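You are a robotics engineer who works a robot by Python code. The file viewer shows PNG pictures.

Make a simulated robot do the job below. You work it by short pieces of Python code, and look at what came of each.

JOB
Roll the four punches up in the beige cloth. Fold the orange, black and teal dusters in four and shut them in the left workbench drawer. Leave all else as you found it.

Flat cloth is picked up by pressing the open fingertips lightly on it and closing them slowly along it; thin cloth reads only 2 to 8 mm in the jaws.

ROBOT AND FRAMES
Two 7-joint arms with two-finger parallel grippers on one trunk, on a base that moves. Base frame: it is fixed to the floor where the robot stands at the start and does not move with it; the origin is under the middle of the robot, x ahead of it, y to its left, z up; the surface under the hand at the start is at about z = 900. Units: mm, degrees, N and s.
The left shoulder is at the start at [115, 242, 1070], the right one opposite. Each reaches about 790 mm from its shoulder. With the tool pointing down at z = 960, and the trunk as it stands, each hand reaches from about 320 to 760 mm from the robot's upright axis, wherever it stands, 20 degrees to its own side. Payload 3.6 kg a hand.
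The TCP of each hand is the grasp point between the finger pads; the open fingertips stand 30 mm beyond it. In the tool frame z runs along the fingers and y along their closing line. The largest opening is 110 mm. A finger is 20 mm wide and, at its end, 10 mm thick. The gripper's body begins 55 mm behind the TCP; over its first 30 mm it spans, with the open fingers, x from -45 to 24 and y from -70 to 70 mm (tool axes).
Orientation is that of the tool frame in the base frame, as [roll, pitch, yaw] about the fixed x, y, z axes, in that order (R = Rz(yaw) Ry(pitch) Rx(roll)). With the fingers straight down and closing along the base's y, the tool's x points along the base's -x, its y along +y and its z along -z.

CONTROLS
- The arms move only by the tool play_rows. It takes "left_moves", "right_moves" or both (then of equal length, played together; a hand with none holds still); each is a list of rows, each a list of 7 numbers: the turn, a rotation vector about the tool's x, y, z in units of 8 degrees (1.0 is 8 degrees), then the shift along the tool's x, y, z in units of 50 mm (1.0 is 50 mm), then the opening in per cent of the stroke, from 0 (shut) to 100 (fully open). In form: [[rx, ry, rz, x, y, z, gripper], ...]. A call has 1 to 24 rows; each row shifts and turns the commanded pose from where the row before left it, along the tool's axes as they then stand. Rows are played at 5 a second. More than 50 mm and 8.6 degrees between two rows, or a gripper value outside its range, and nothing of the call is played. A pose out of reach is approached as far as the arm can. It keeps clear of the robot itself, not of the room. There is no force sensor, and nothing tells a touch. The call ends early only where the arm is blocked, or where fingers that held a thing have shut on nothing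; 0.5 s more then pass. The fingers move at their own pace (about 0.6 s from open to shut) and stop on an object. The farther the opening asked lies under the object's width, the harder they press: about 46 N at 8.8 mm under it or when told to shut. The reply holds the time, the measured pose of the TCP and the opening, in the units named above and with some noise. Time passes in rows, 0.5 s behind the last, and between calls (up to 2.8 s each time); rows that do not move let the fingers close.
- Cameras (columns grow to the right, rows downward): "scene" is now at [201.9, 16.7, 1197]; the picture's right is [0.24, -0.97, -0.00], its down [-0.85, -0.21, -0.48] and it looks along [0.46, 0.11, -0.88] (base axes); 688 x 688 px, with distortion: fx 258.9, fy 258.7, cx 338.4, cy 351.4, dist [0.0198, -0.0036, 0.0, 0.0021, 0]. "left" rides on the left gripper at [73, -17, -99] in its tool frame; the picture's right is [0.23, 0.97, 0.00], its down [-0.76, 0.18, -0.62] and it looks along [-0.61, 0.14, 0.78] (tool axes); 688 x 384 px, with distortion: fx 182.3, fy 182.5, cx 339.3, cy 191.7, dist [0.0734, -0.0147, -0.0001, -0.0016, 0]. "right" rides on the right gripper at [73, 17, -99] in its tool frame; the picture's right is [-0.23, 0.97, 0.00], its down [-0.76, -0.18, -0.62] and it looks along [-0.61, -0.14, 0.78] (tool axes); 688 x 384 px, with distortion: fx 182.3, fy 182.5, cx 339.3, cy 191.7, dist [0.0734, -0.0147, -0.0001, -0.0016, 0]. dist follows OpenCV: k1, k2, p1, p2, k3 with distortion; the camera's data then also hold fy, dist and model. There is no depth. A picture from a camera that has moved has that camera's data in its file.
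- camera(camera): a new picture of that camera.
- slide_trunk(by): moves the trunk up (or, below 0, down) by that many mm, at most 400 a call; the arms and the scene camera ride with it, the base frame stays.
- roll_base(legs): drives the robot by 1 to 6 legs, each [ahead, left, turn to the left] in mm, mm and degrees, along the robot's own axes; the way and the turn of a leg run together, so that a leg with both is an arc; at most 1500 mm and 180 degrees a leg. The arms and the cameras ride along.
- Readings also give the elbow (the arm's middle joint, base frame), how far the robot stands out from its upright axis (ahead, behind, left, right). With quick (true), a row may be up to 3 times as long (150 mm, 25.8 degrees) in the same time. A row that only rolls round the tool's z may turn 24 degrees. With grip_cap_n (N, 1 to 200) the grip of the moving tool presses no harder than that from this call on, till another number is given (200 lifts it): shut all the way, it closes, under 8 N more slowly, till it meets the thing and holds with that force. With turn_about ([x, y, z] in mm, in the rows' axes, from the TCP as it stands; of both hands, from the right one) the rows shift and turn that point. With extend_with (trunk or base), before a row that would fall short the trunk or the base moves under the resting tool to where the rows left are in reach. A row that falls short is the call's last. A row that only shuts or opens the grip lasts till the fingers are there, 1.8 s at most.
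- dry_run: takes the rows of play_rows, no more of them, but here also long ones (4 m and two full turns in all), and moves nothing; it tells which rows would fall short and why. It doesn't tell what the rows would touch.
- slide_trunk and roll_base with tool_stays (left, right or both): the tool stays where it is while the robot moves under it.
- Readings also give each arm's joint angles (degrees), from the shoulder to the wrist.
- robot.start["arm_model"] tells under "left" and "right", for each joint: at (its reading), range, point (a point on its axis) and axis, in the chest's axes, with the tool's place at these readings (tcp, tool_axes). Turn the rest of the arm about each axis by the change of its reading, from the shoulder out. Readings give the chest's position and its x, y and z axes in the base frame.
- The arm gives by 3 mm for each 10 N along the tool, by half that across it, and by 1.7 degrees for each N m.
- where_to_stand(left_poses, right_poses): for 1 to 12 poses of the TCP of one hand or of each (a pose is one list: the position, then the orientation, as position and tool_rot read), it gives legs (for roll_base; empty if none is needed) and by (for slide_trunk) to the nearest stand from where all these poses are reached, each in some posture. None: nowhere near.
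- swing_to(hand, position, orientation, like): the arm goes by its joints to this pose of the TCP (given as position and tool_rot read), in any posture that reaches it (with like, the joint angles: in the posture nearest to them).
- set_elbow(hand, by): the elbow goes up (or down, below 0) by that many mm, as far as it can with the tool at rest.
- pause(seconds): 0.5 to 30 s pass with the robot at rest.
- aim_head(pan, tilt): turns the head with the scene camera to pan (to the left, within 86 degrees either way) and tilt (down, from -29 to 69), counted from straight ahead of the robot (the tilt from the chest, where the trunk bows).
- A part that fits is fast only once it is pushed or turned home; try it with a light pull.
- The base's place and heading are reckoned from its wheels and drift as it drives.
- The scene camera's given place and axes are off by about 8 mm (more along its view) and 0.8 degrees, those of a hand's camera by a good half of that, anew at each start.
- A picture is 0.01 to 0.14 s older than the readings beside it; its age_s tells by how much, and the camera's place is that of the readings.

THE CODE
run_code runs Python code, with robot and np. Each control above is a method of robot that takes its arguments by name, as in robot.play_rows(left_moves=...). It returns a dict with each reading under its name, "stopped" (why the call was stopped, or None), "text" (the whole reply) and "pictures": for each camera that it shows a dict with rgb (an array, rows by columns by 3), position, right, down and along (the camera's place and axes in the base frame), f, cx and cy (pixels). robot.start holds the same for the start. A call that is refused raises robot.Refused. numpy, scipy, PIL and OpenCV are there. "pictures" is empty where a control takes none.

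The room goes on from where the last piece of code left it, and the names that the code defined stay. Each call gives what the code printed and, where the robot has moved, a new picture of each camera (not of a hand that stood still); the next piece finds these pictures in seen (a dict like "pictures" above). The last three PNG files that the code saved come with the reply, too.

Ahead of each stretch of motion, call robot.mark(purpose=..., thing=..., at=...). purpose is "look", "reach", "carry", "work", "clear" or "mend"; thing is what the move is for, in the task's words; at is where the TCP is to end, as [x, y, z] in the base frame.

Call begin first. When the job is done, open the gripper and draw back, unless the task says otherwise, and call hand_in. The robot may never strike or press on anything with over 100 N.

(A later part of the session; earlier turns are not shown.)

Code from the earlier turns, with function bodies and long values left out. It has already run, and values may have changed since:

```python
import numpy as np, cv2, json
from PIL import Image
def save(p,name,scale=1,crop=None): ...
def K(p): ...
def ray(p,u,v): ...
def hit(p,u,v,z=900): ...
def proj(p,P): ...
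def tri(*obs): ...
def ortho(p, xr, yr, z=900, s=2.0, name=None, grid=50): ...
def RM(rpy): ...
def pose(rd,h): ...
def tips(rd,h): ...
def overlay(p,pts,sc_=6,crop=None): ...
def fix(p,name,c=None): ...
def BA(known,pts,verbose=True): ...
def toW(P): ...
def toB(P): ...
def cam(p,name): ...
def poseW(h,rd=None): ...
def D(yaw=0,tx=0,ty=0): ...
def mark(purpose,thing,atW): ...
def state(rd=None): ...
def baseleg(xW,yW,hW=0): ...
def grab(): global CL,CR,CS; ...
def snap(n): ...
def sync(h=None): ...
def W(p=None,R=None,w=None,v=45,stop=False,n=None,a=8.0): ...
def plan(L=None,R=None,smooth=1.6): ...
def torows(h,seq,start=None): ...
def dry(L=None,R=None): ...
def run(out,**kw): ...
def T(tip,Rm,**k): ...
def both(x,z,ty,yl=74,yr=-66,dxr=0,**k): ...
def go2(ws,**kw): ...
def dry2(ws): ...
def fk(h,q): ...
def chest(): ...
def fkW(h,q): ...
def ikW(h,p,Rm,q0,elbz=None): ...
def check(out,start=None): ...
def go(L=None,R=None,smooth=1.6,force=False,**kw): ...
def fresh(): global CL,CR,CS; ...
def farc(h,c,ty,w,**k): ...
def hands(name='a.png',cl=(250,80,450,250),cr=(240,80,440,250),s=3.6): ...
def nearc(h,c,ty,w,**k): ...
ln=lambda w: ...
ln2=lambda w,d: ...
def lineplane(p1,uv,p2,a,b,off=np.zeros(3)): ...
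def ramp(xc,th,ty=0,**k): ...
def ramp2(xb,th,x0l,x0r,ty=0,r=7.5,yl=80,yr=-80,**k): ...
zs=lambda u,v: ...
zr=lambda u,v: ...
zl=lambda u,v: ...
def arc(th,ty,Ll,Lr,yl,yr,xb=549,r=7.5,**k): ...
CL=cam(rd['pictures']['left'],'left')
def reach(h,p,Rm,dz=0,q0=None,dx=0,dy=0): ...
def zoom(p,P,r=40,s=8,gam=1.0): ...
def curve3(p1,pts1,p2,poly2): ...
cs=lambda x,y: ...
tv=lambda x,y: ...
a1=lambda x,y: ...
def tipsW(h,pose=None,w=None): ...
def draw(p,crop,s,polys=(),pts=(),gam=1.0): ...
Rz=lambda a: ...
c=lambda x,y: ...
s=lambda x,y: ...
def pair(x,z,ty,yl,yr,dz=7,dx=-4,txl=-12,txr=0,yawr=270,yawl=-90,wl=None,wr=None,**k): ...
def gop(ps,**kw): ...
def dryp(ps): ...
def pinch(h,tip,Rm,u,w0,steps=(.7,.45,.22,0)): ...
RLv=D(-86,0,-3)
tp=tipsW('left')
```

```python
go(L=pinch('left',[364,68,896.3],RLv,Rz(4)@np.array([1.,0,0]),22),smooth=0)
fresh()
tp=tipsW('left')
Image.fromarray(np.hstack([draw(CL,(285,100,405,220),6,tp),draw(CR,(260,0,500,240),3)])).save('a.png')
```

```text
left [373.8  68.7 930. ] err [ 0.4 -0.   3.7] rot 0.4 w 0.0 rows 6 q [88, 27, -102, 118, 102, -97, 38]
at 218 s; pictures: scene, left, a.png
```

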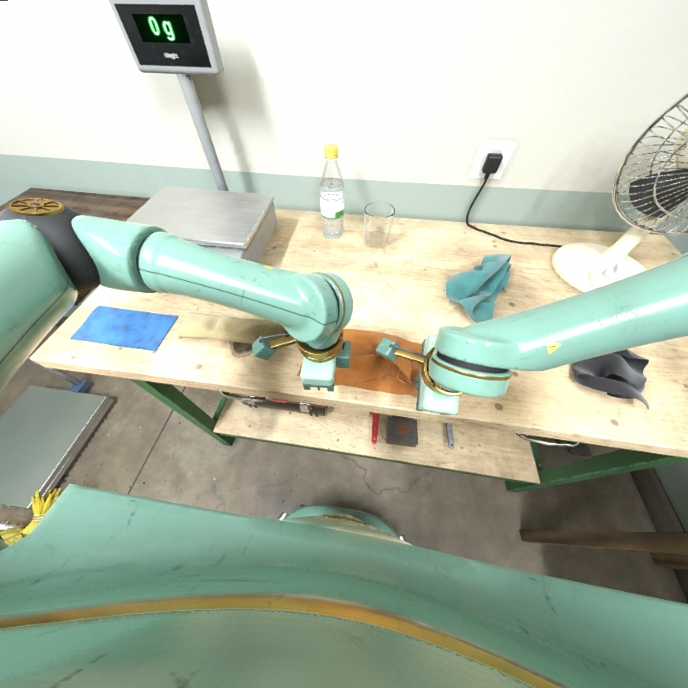

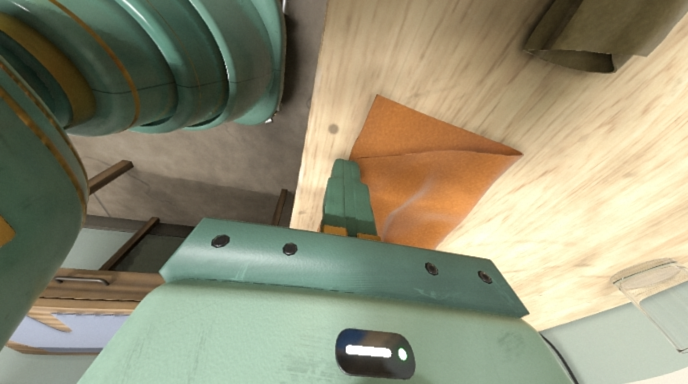

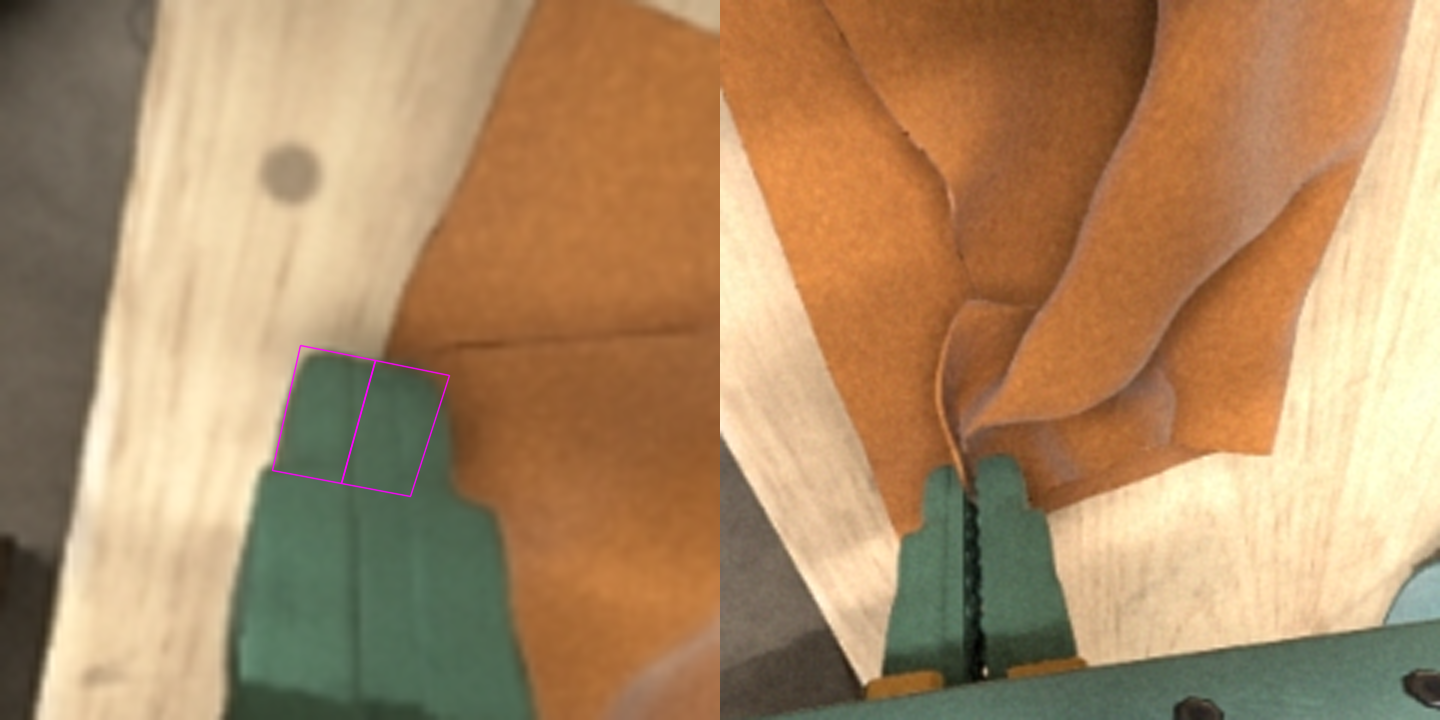

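```python
RL=Rz(-4)@D(-90,-80)
mark('mend','orange duster: hang it and take the second corner',[495,110,1115])
go(L=[T([378,80,950],D(-88,-5,0),w=20),T([430,110,1040],D(-90,-40),w=40,a=12),T([485,80,1108],RL,w=40,a=12)],
   R=[None,T([440,-105,1110],D(275,0,-5),v=60),T([475,-90,1330],D(285),v=60)],quick=True)
fresh(); save(CS,'a.png',3,(280,0,560,330)); save(CR,'b.png',5,(270,20,430,180)); save(CL,'c.png',2)
```

```text
left [ 486.8  110.9 1115.3] err [-0.3  1.4  2.1] rot 0.5 w 40.0 rows 9 q [60, 48, -52, 96, 157, -69, -52]
right [ 474.3  -89.5 1360.6] err [-0.7  0.5  0.6] rot 0.4 w 1.9 rows 9 q [147, 10, -114, 60, -90, 133, -108]
at 222 s; pictures: scene, right, left, a.png, b.png, c.png
```

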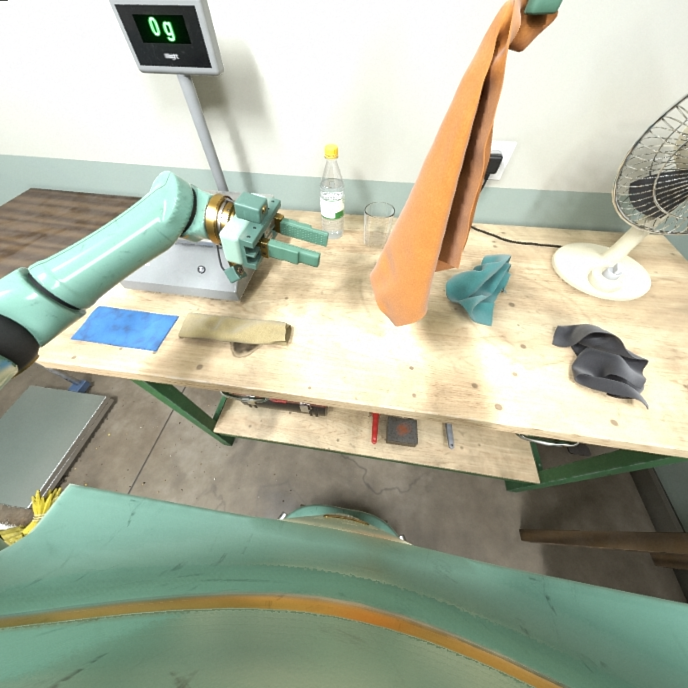

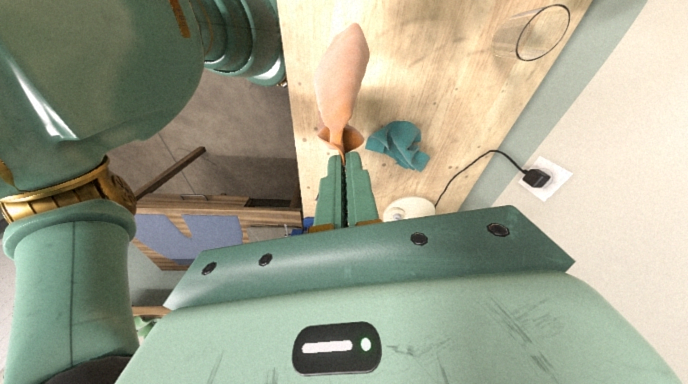

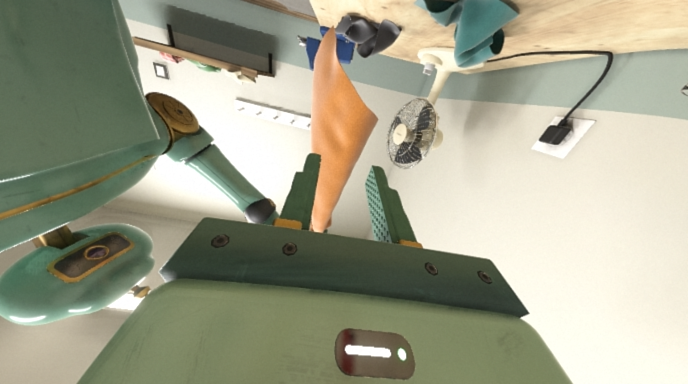

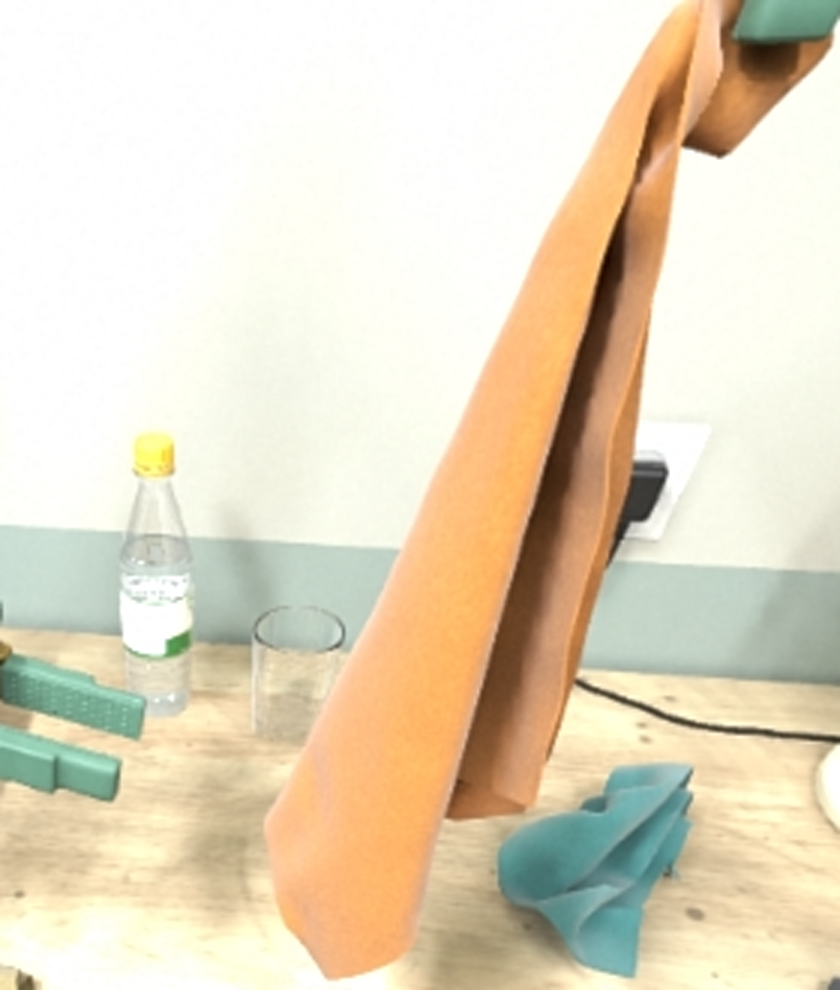

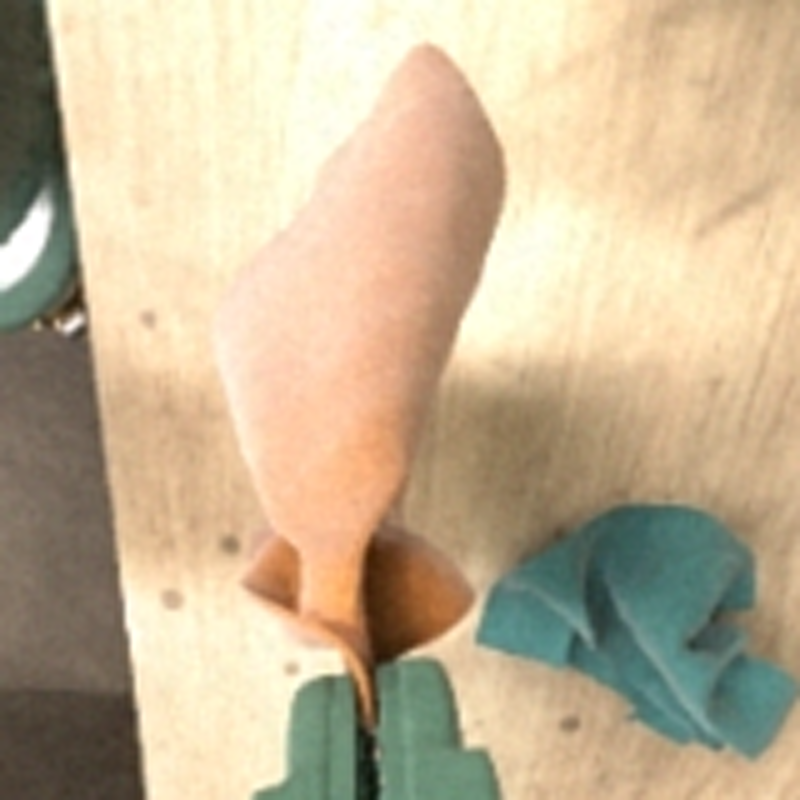

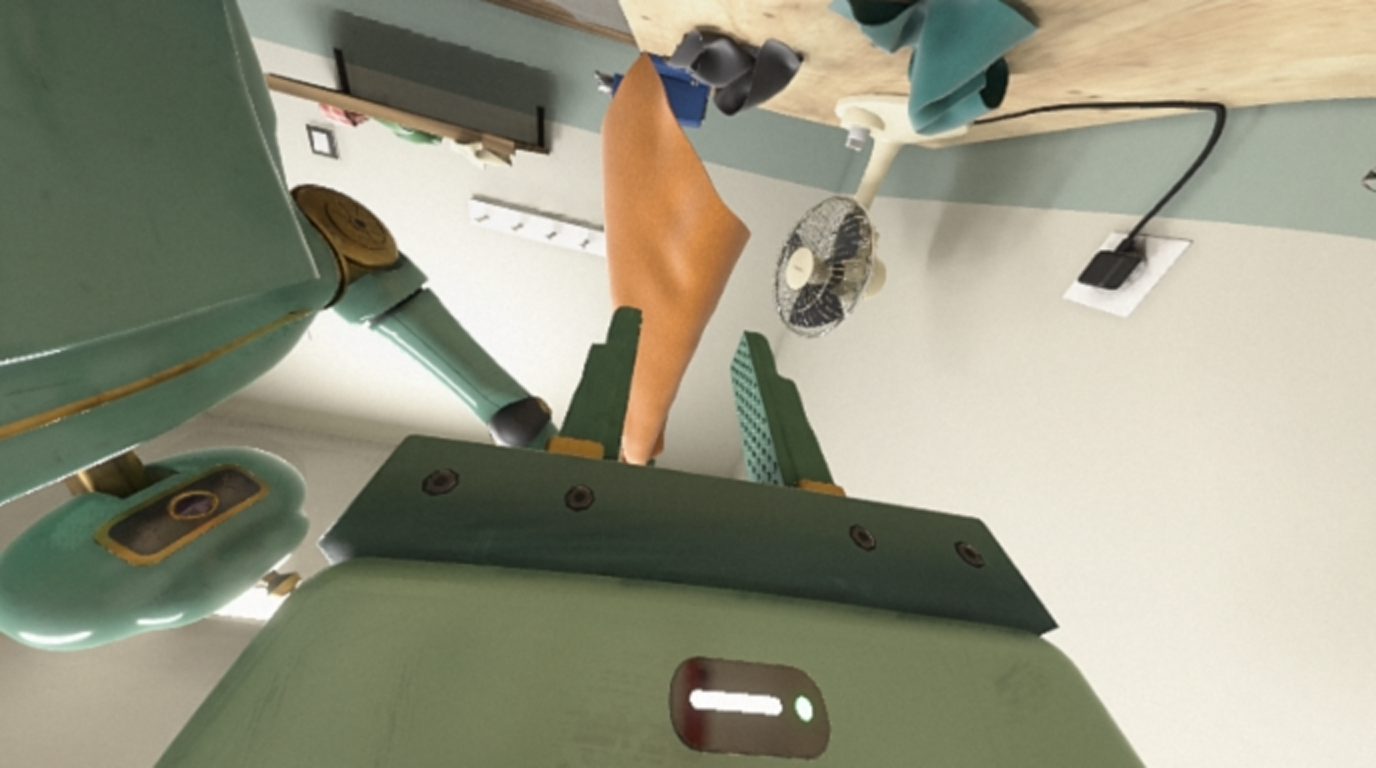

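```python
fresh()
Image.fromarray(np.hstack([draw(CS,(460,0,580,120),7),draw(CR,(305,95,385,175),10.5)])).save('a.png')
save(CS,'b.png',5,(350,160,510,340)); save(CL,'c.png',5,(270,10,410,240))
```

```text
at 224 s; pictures: a.png, b.png, c.png
```

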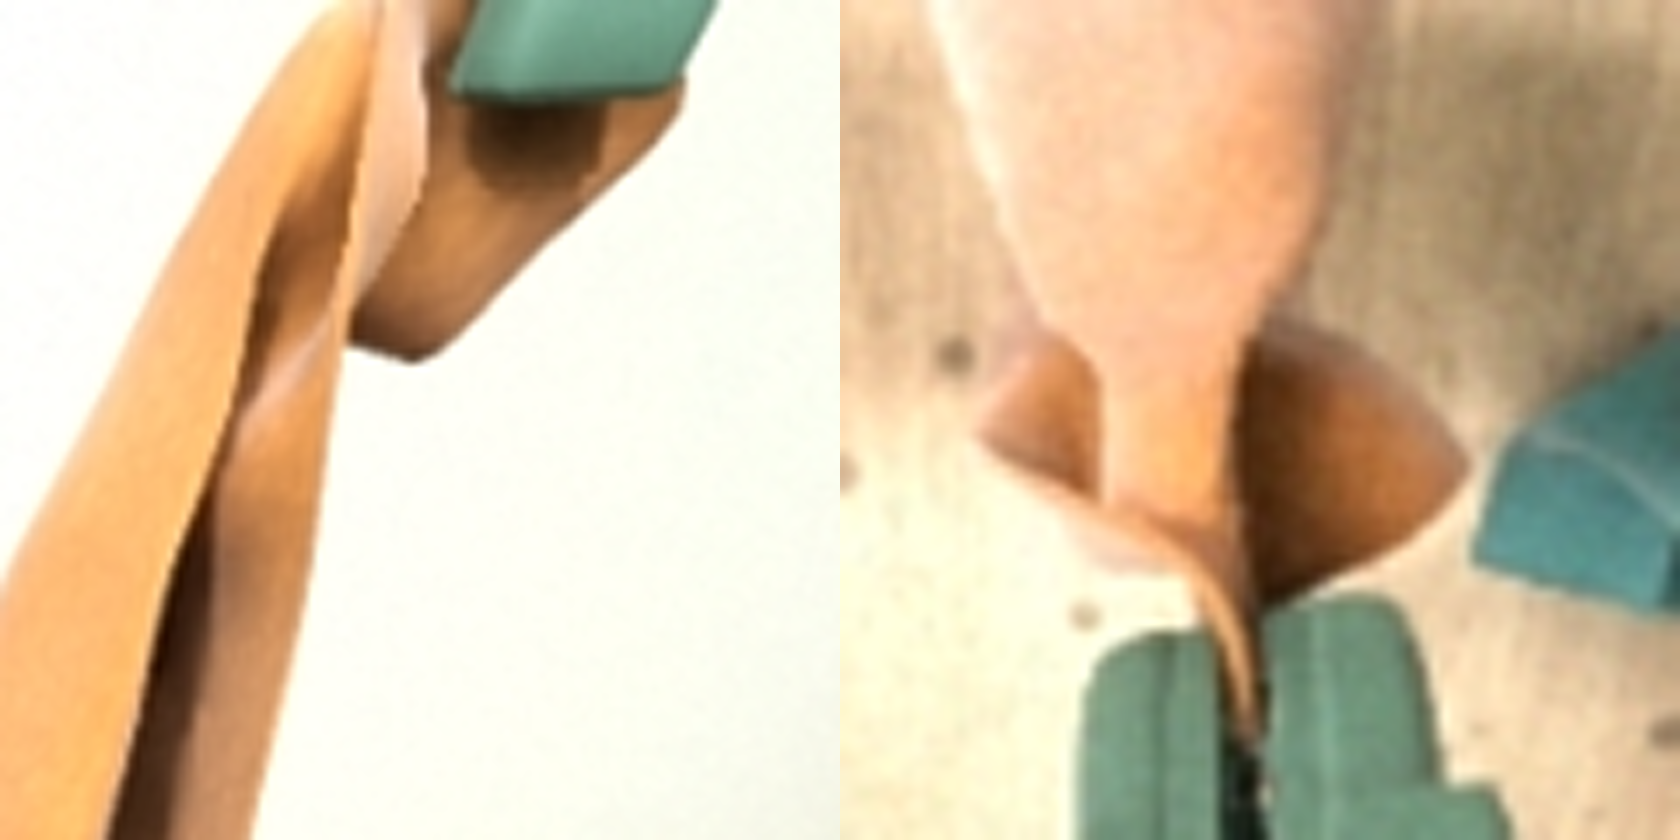

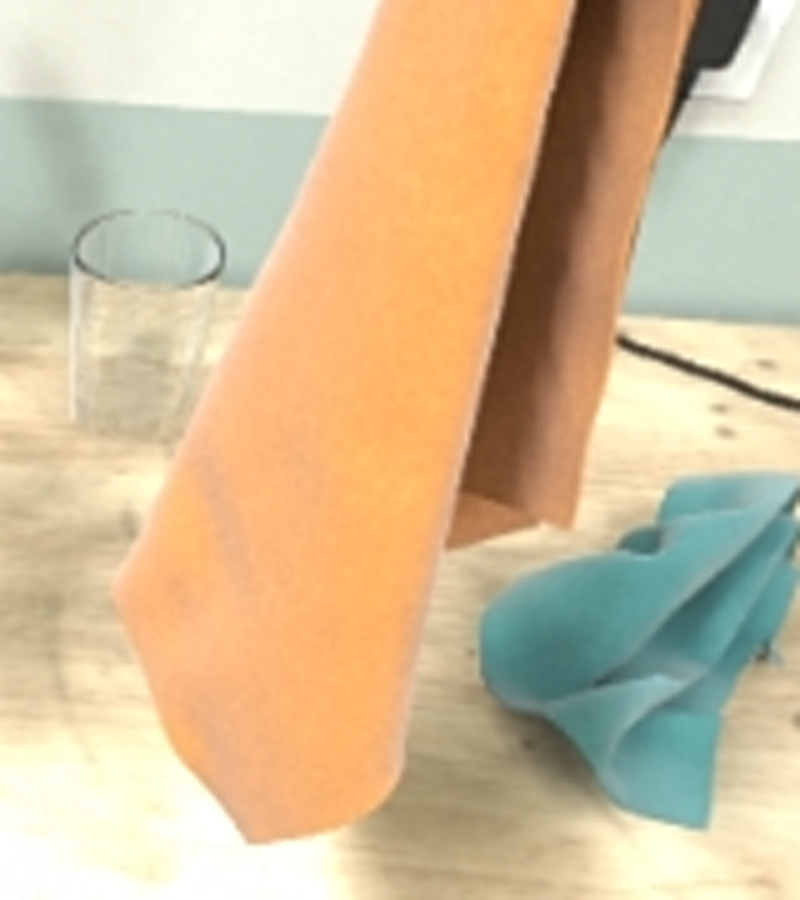

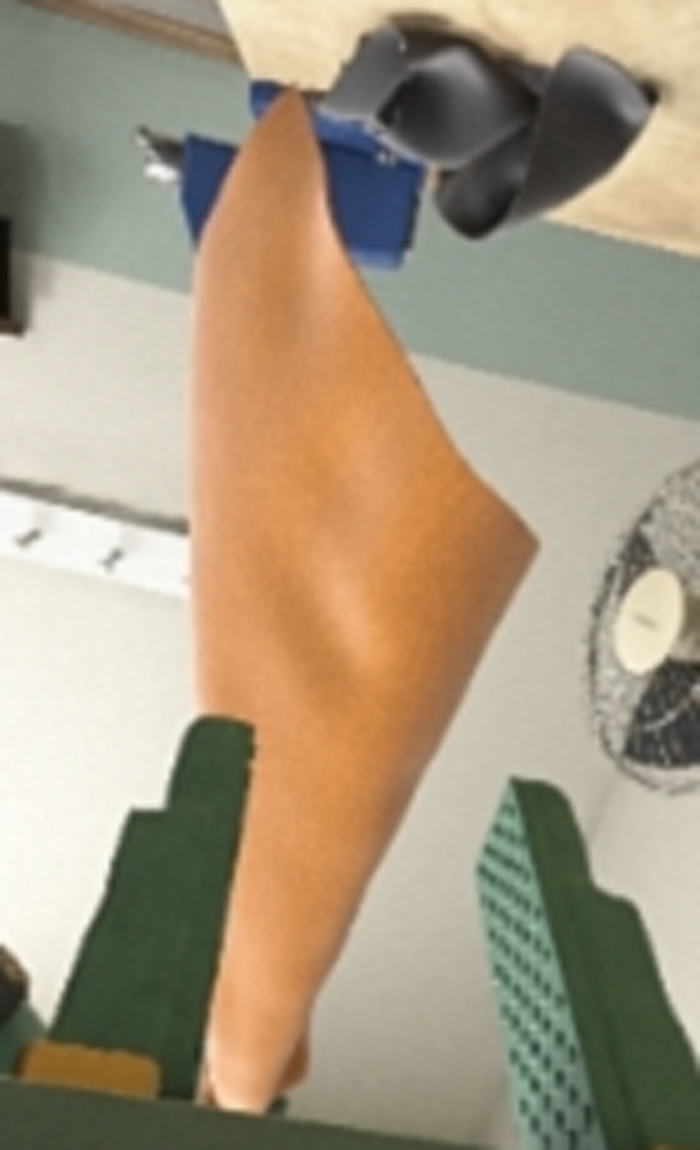

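```python
mark('mend','orange duster: turn its corners to the left hand',[475,-90,1360])
go(R=[W(R=D(210),a=14),W(R=D(135),a=14)],quick=True)
fresh(); save(CS,'a.png',3,(280,0,560,340)); save(CR,'b.png',5,(270,20,430,180)); save(CL,'c.png',5,(260,10,420,240))
```

```text
right [ 473.   -90.3 1362.2] err [-2.  -0.3  2.2] rot 0.5 w 1.9 rows 11 q [147, 10, -113, 60, -91, 134, 41]
at 229 s; pictures: scene, right, a.png, b.png, c.png
```

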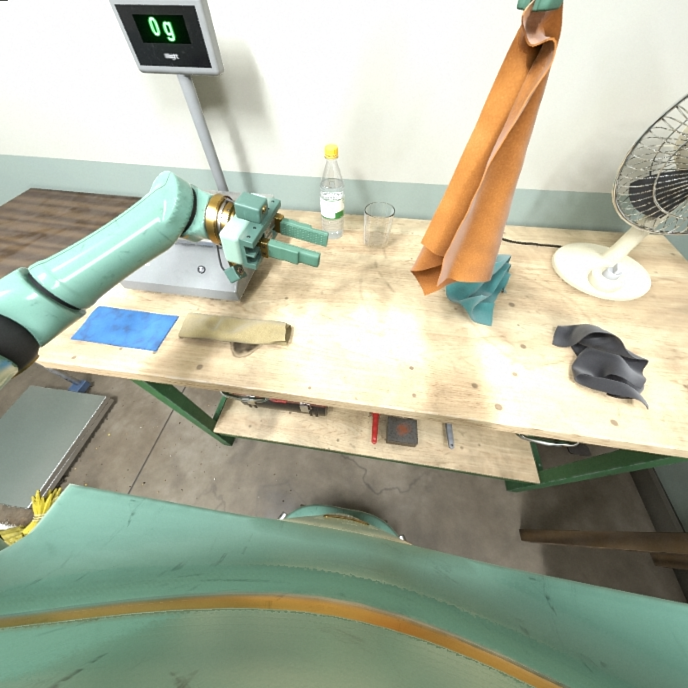

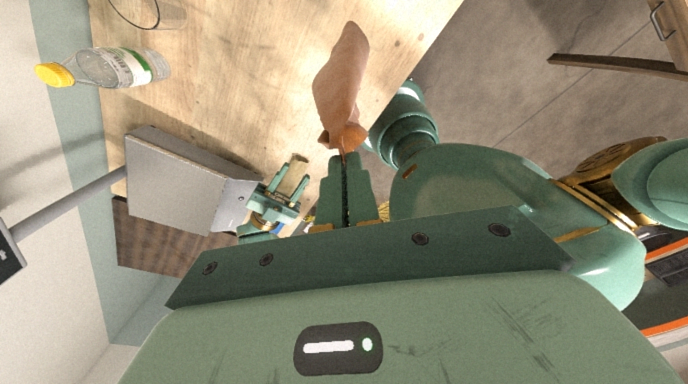

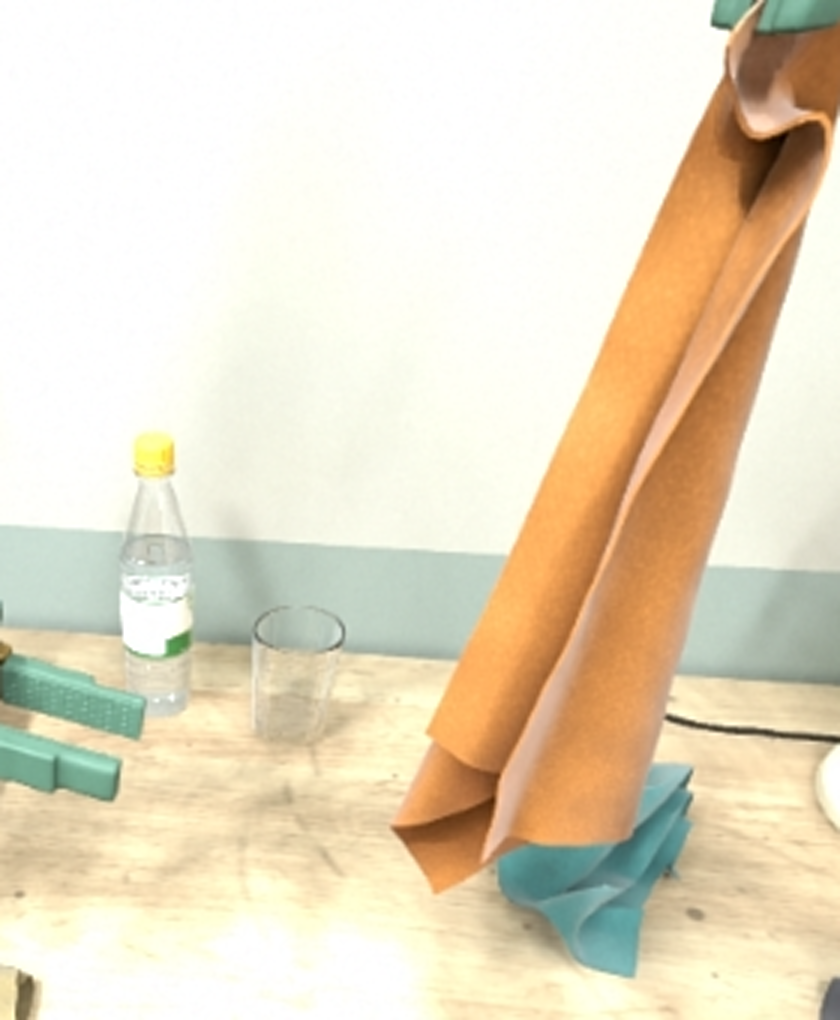

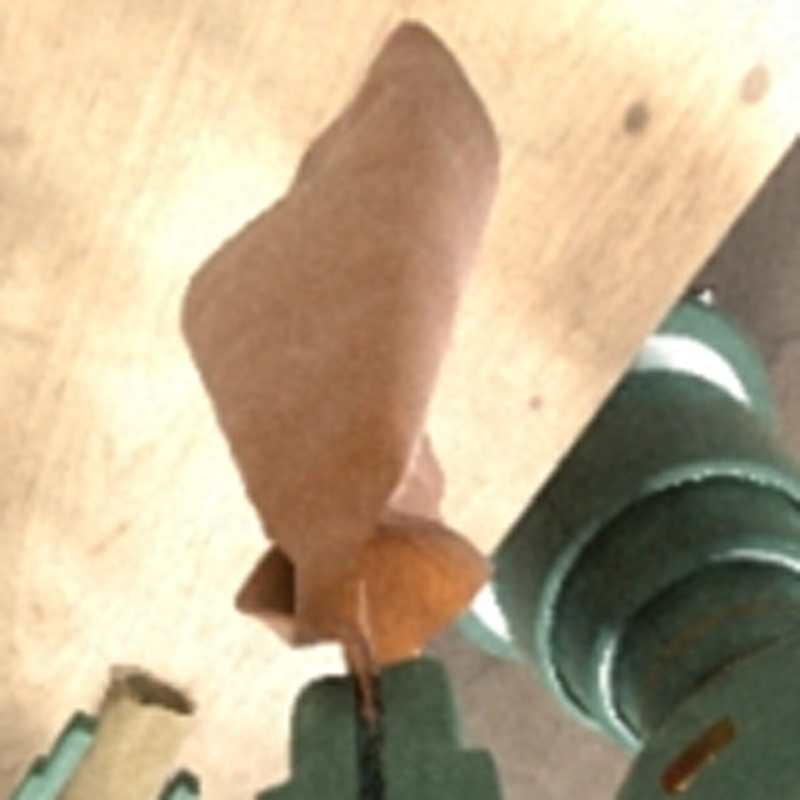

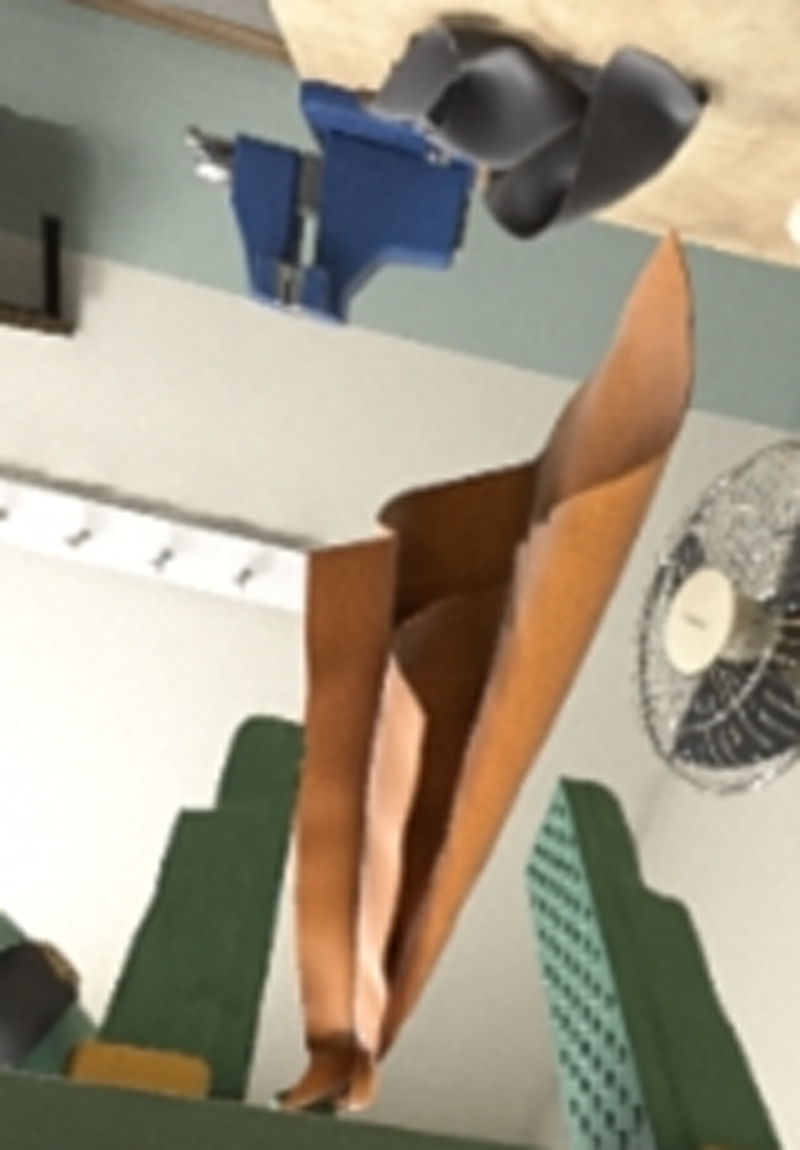

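```python
fresh()
Image.fromarray(np.hstack([draw(CS,(400,210,500,310),8),draw(CL,(305,80,405,180),8)])).save('a.png')
s=lambda x,y:(280+x/3-.5,y/3-.5); l=lambda x,y:(260+x/5-.5,10+y/5-.5)
print('K1',tri((CS,*s(482,862)),(CL,*l(306,550))))
print('K2',tri((CS,*s(427,735)),(CL,*l(425,718))))
print('low',tri((CS,*s(437,892)),(CL,*l(672,228))))
```

```text
K1 (array([ 441. ,  -93.5, 1101.3]), [0.0, 0.0])
K2 (array([ 487.5,  -60.6, 1135.1]), [2.0, 2.0])
low (array([ 527.9, -103.6, 1000.4]), [0.3, 0.3])
at 232 s; pictures: a.png
```

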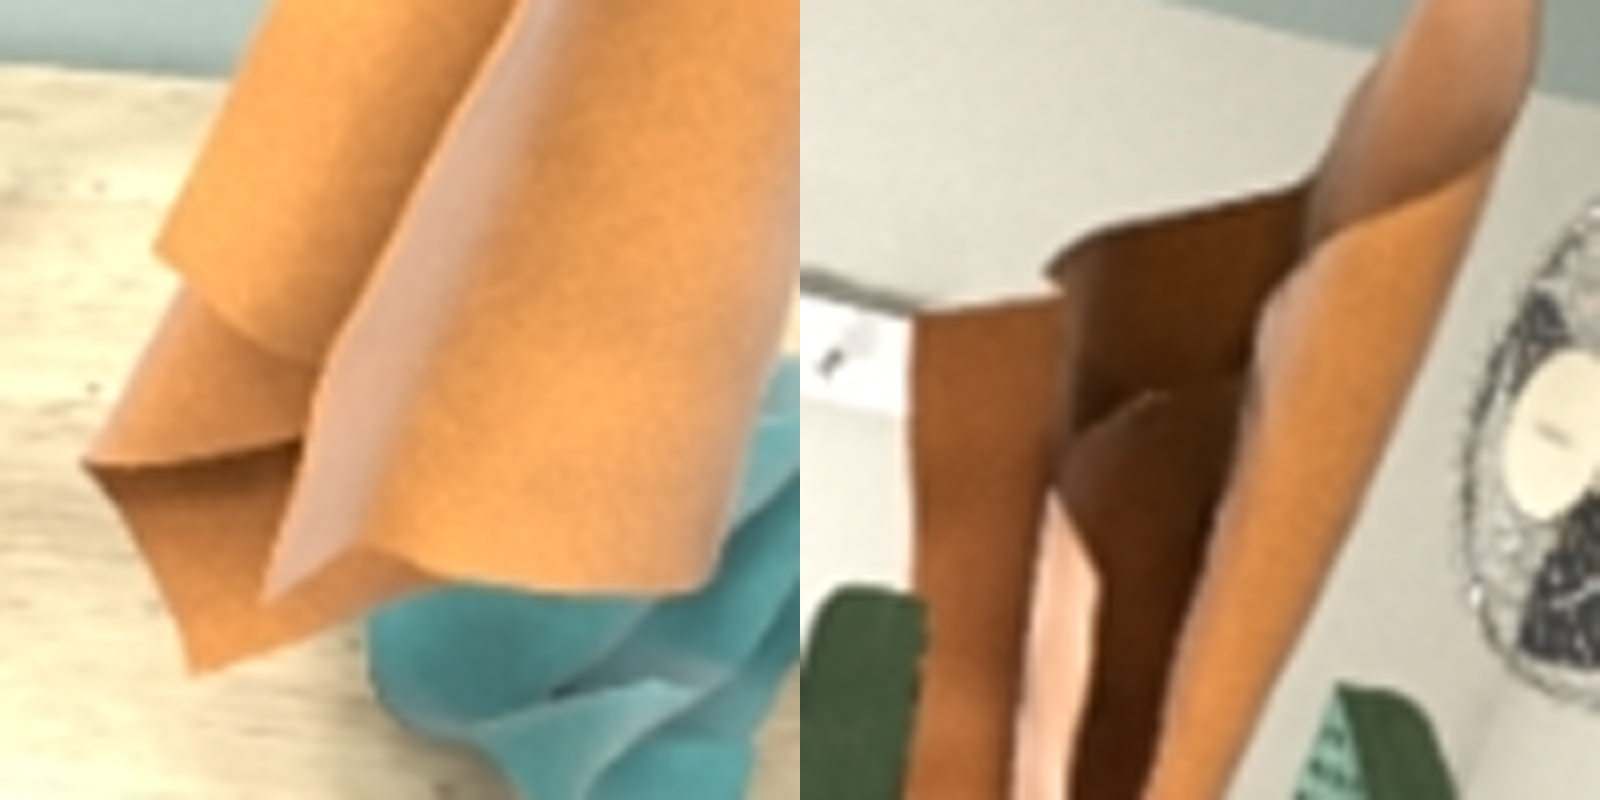

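```python
s=lambda x,y:(400+x/8-.5,210+y/8-.5); l=lambda x,y:(305+(x-800)/8-.5,80+y/8-.5)
print(tri((CS,*s(152,252)),(CL,*l(1101,575))))
print(curve3(CS,[s(200,298),s(250,335),s(315,360)],CL,[l(1101,575),l(1078,525),l(1052,485),l(1065,455),l(1110,425),l(1160,393)]))
print(curve3(CS,[s(190,175),s(230,95),s(275,5)],CL,[l(1101,575),l(1100,620),l(1085,700),l(1075,800)]))
```

```text
(array([ 485.7,  -56.1, 1135.9]), [2.6, 2.6])
[[ 482.2  -64.7 1133.2    0.1]
 [ 477.9  -74.  1129.8    0.2]
 [ 474.2  -85.1 1128.6    0. ]]
[[ 486.2  -57.9 1152.8    0.1]
 [ 487.3  -60.6 1166.     0.1]
 [ 488.8  -63.6 1179.7    0. ]]
at 232 s; pictures: none, as the robot has not moved
```

```python
RL=Rz(-14)@D(-90,-80)
tip=np.array([483,-75,1139.])
mark('reach','second corner of the orange duster',tip-30*RL[:,2])
go(L=[T(tip-50*RL[:,2],RL,w=28),T(tip,RL,w=26,v=25,stop=True),W(w=0,n=1),W(n=1)])
fresh()
tp=tipsW('left')
Image.fromarray(np.hstack([draw(CS,(360,190,510,310),5,tp),draw(CL,(290,100,410,220),5,tp)])).save('a.png')
```

```text
left [ 488.9  -45.9 1147.2] err [-1.2  0.4  3. ] rot 0.5 w 1.9 rows 7 q [68, 21, -53, 85, 145, -72, -40]
at 235 s; pictures: scene, left, a.png
```

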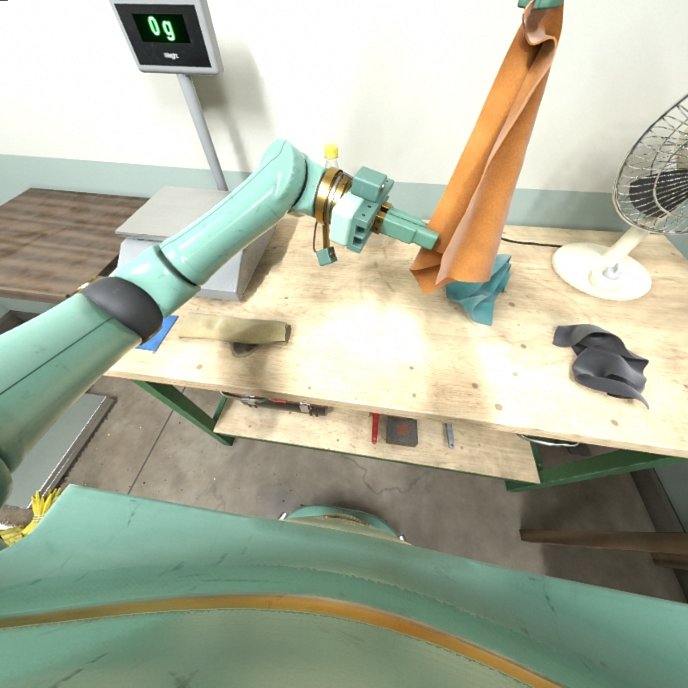

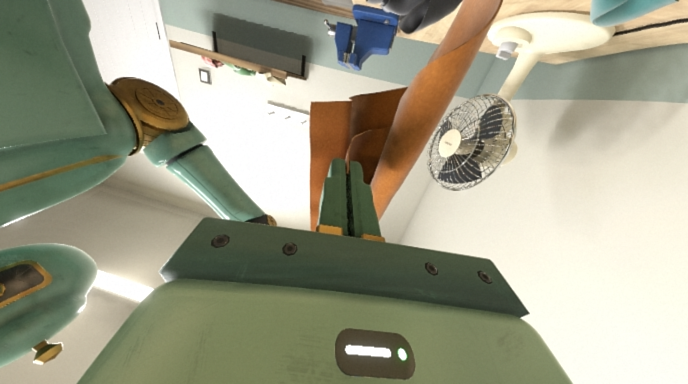

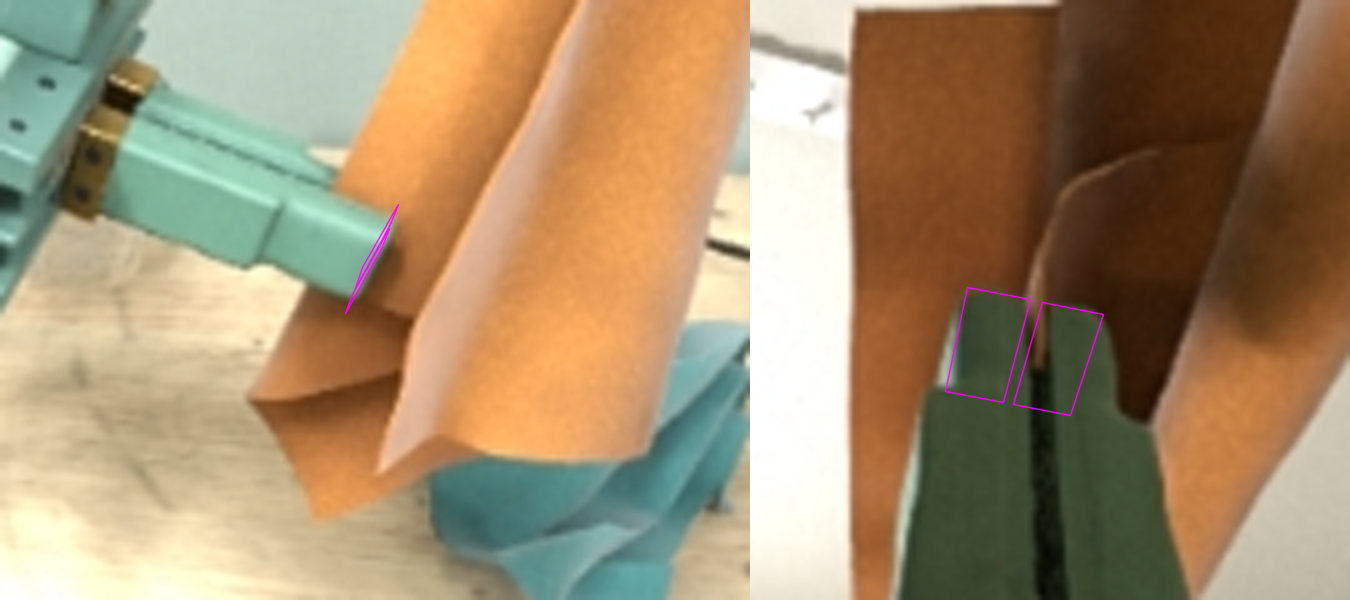

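```python
mark('work','orange duster: spread it',[320,100,1205])
l,r_=pair(320,1172,6,96,-118,dz=0,a=12)
go(L=[T([420,20,1175],Rz(-6)@D(-90,-46),a=12),l],R=[T([405,-112,1265],D(205),a=14),r_],quick=True)
fresh(); save(CS,'a.png',3,(220,170,560,470)); save(CR,'c.png',2)
```

```text
left [ 321.4  103.5 1202.7] err [-1.7  1.3  1.5] rot 0.7 w 1.9 rows 11 q [121, 41, -82, 124, 158, -105, 30]
right [ 316.3 -119.4 1205.1] err [-2.8 -1.4  3.3] rot 0.2 w 1.9 rows 11 q [135, 35, -96, 121, -84, 108, -42]
at 239 s; pictures: scene, right, left, a.png, c.png
```

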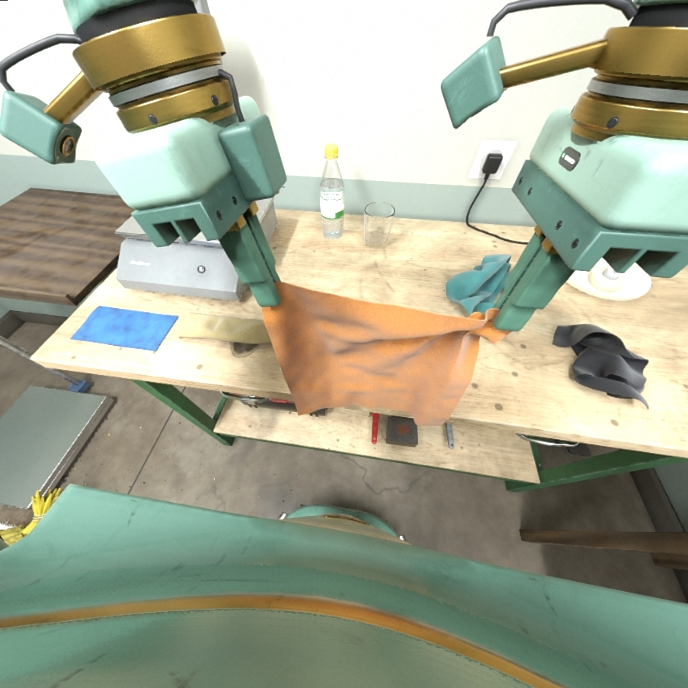

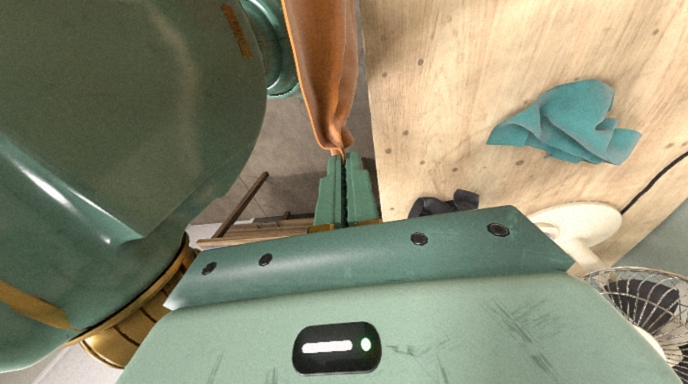

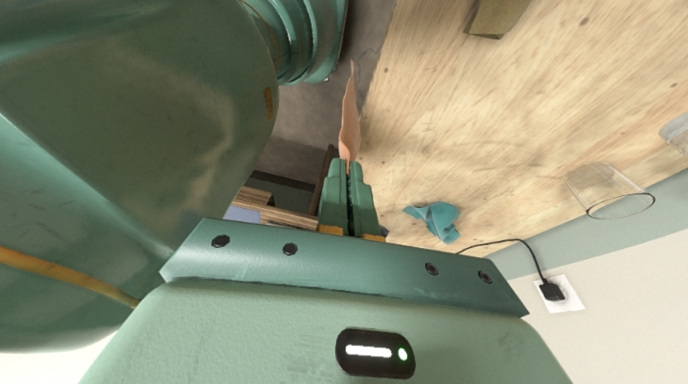

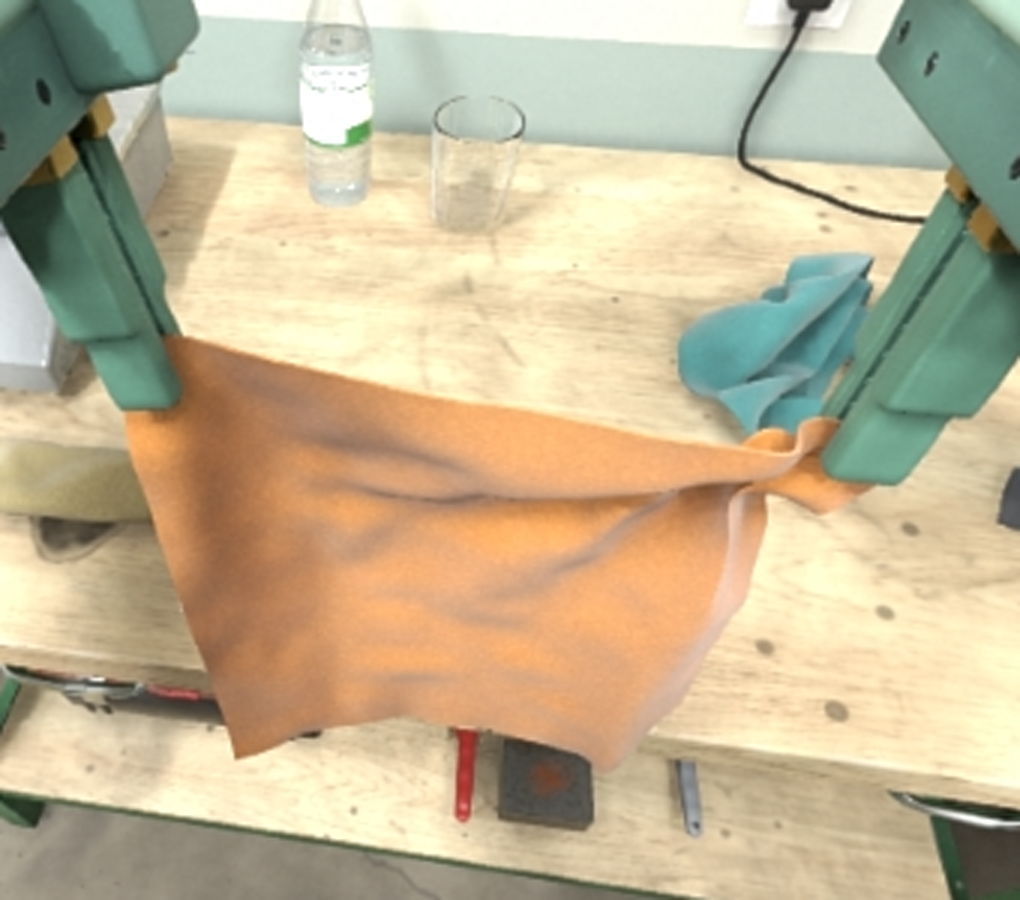

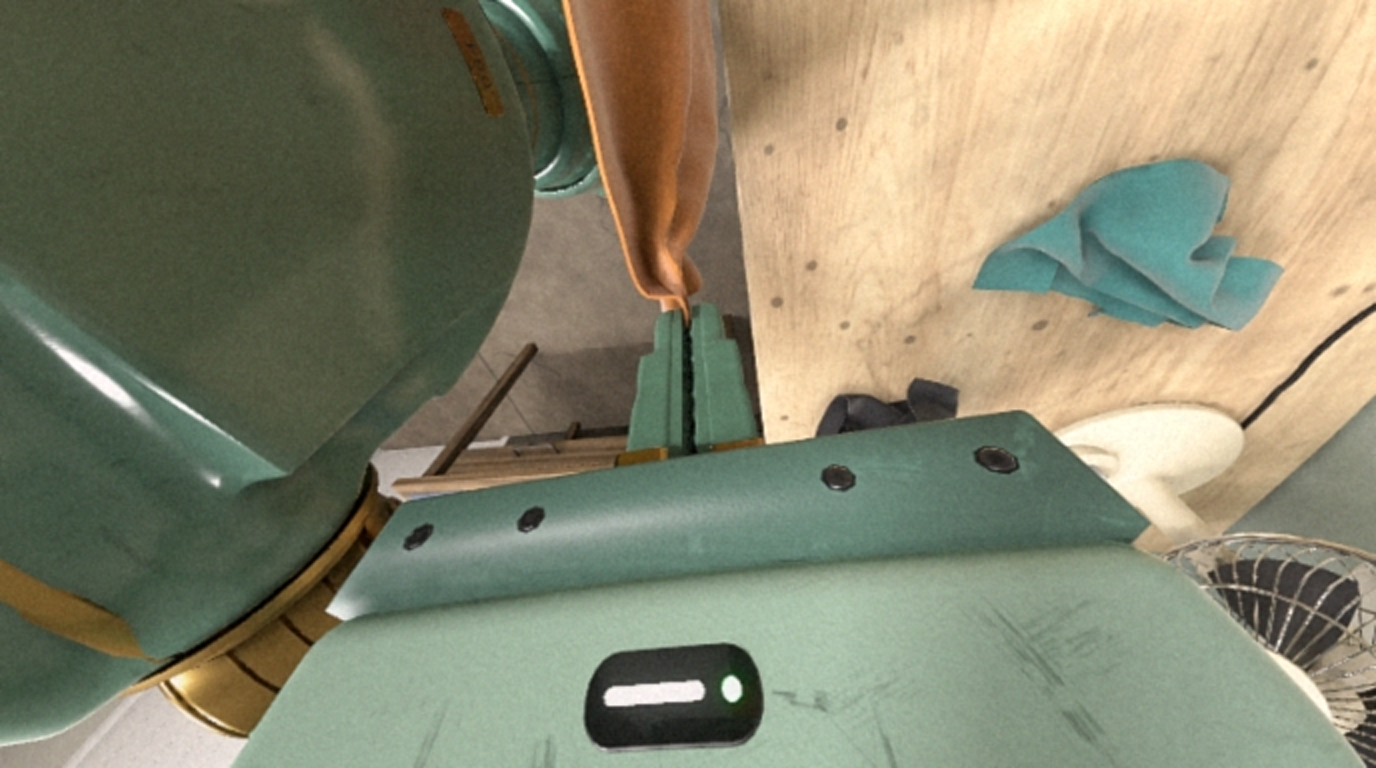

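```python
Image.fromarray(np.hstack([draw(CS,(445,290,525,370),10),draw(CR,(305,105,370,170),12.31)[:800]])).save('a.png')
```

```text
at 239 s; pictures: a.png
```

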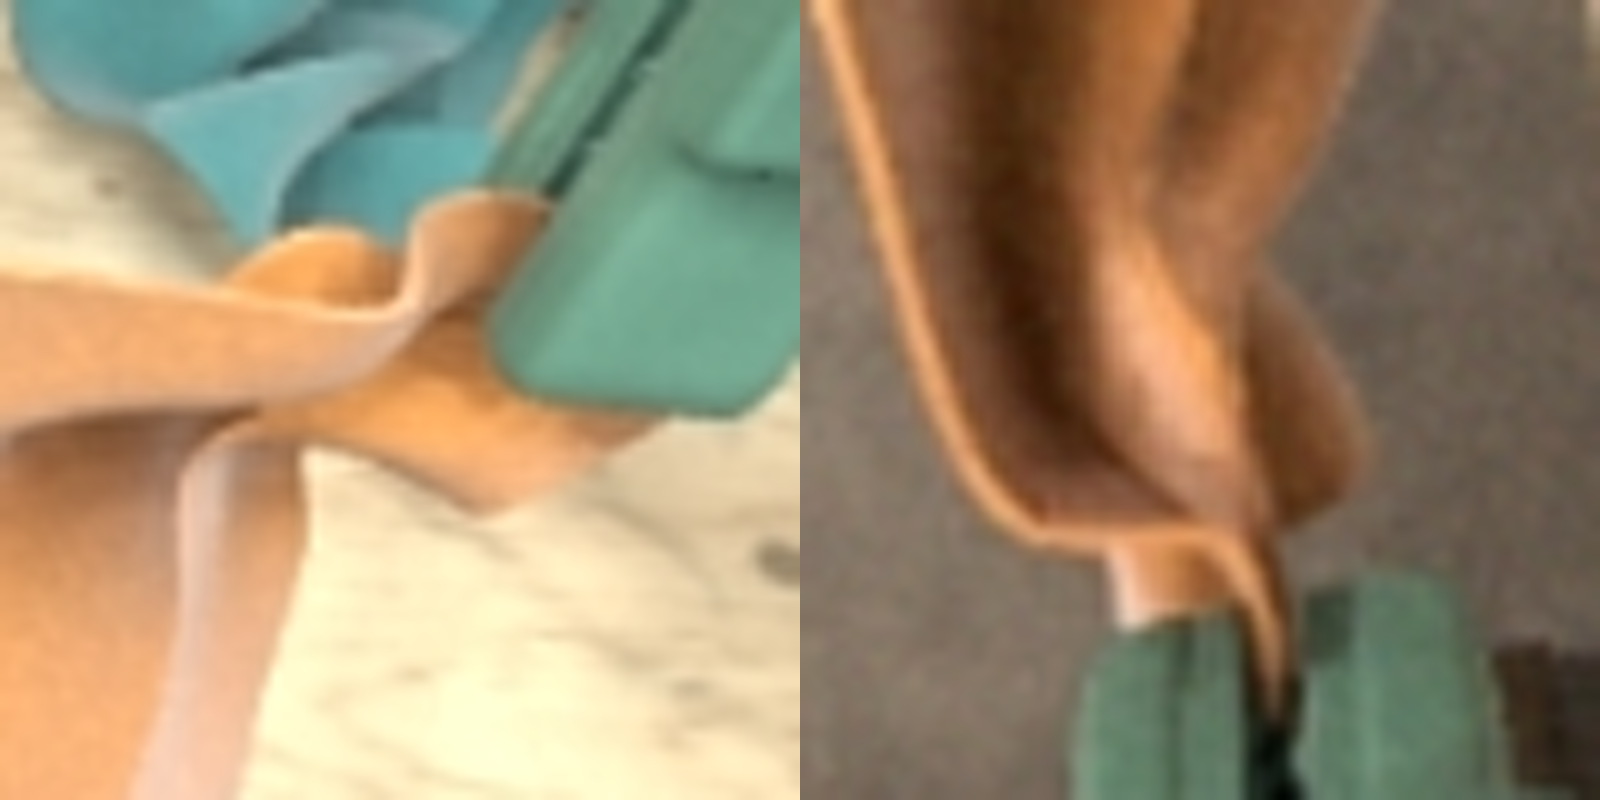

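```python
YL,YR=98,-120
mark('work','orange duster: draw it flat over the bench edge',[625,YL+6,945])
gop([pair(298,1120,12,YL,YR,dz=-5,v=35),pair(297,990,12,YL,YR,dz=-12,v=42),pair(345,958,14,YL+10,YR+10,dz=-12,dx=-10,v=30),pair(440,935,15,YL+14,YR+14,dz=-6,dx=-25,v=35),pair(570,928,6,YL+8,YR+8,dz=0,dx=-32,v=40),pair(622,915,-2,YL+6,YR+8,dz=2,dx=-32,v=30)])
fresh(); ortho(CS,(320,700),(-200,180),900,3,'a.png'); save(CR,'c.png',2)
```

```text
left [621.7 110.5 948. ] err [0.7 0.3 3.7] rot 0.3 w 1.9 rows 15 q [84, 16, -83, 53, 114, -92, -28]
right [ 585.6 -114.8  948.5] err [-3.4 -2.8  1.5] rot 0.6 w 1.9 rows 15 q [100, 13, -116, 64, -100, 81, -66]
at 244 s; pictures: scene, right, left, a.png, c.png
```

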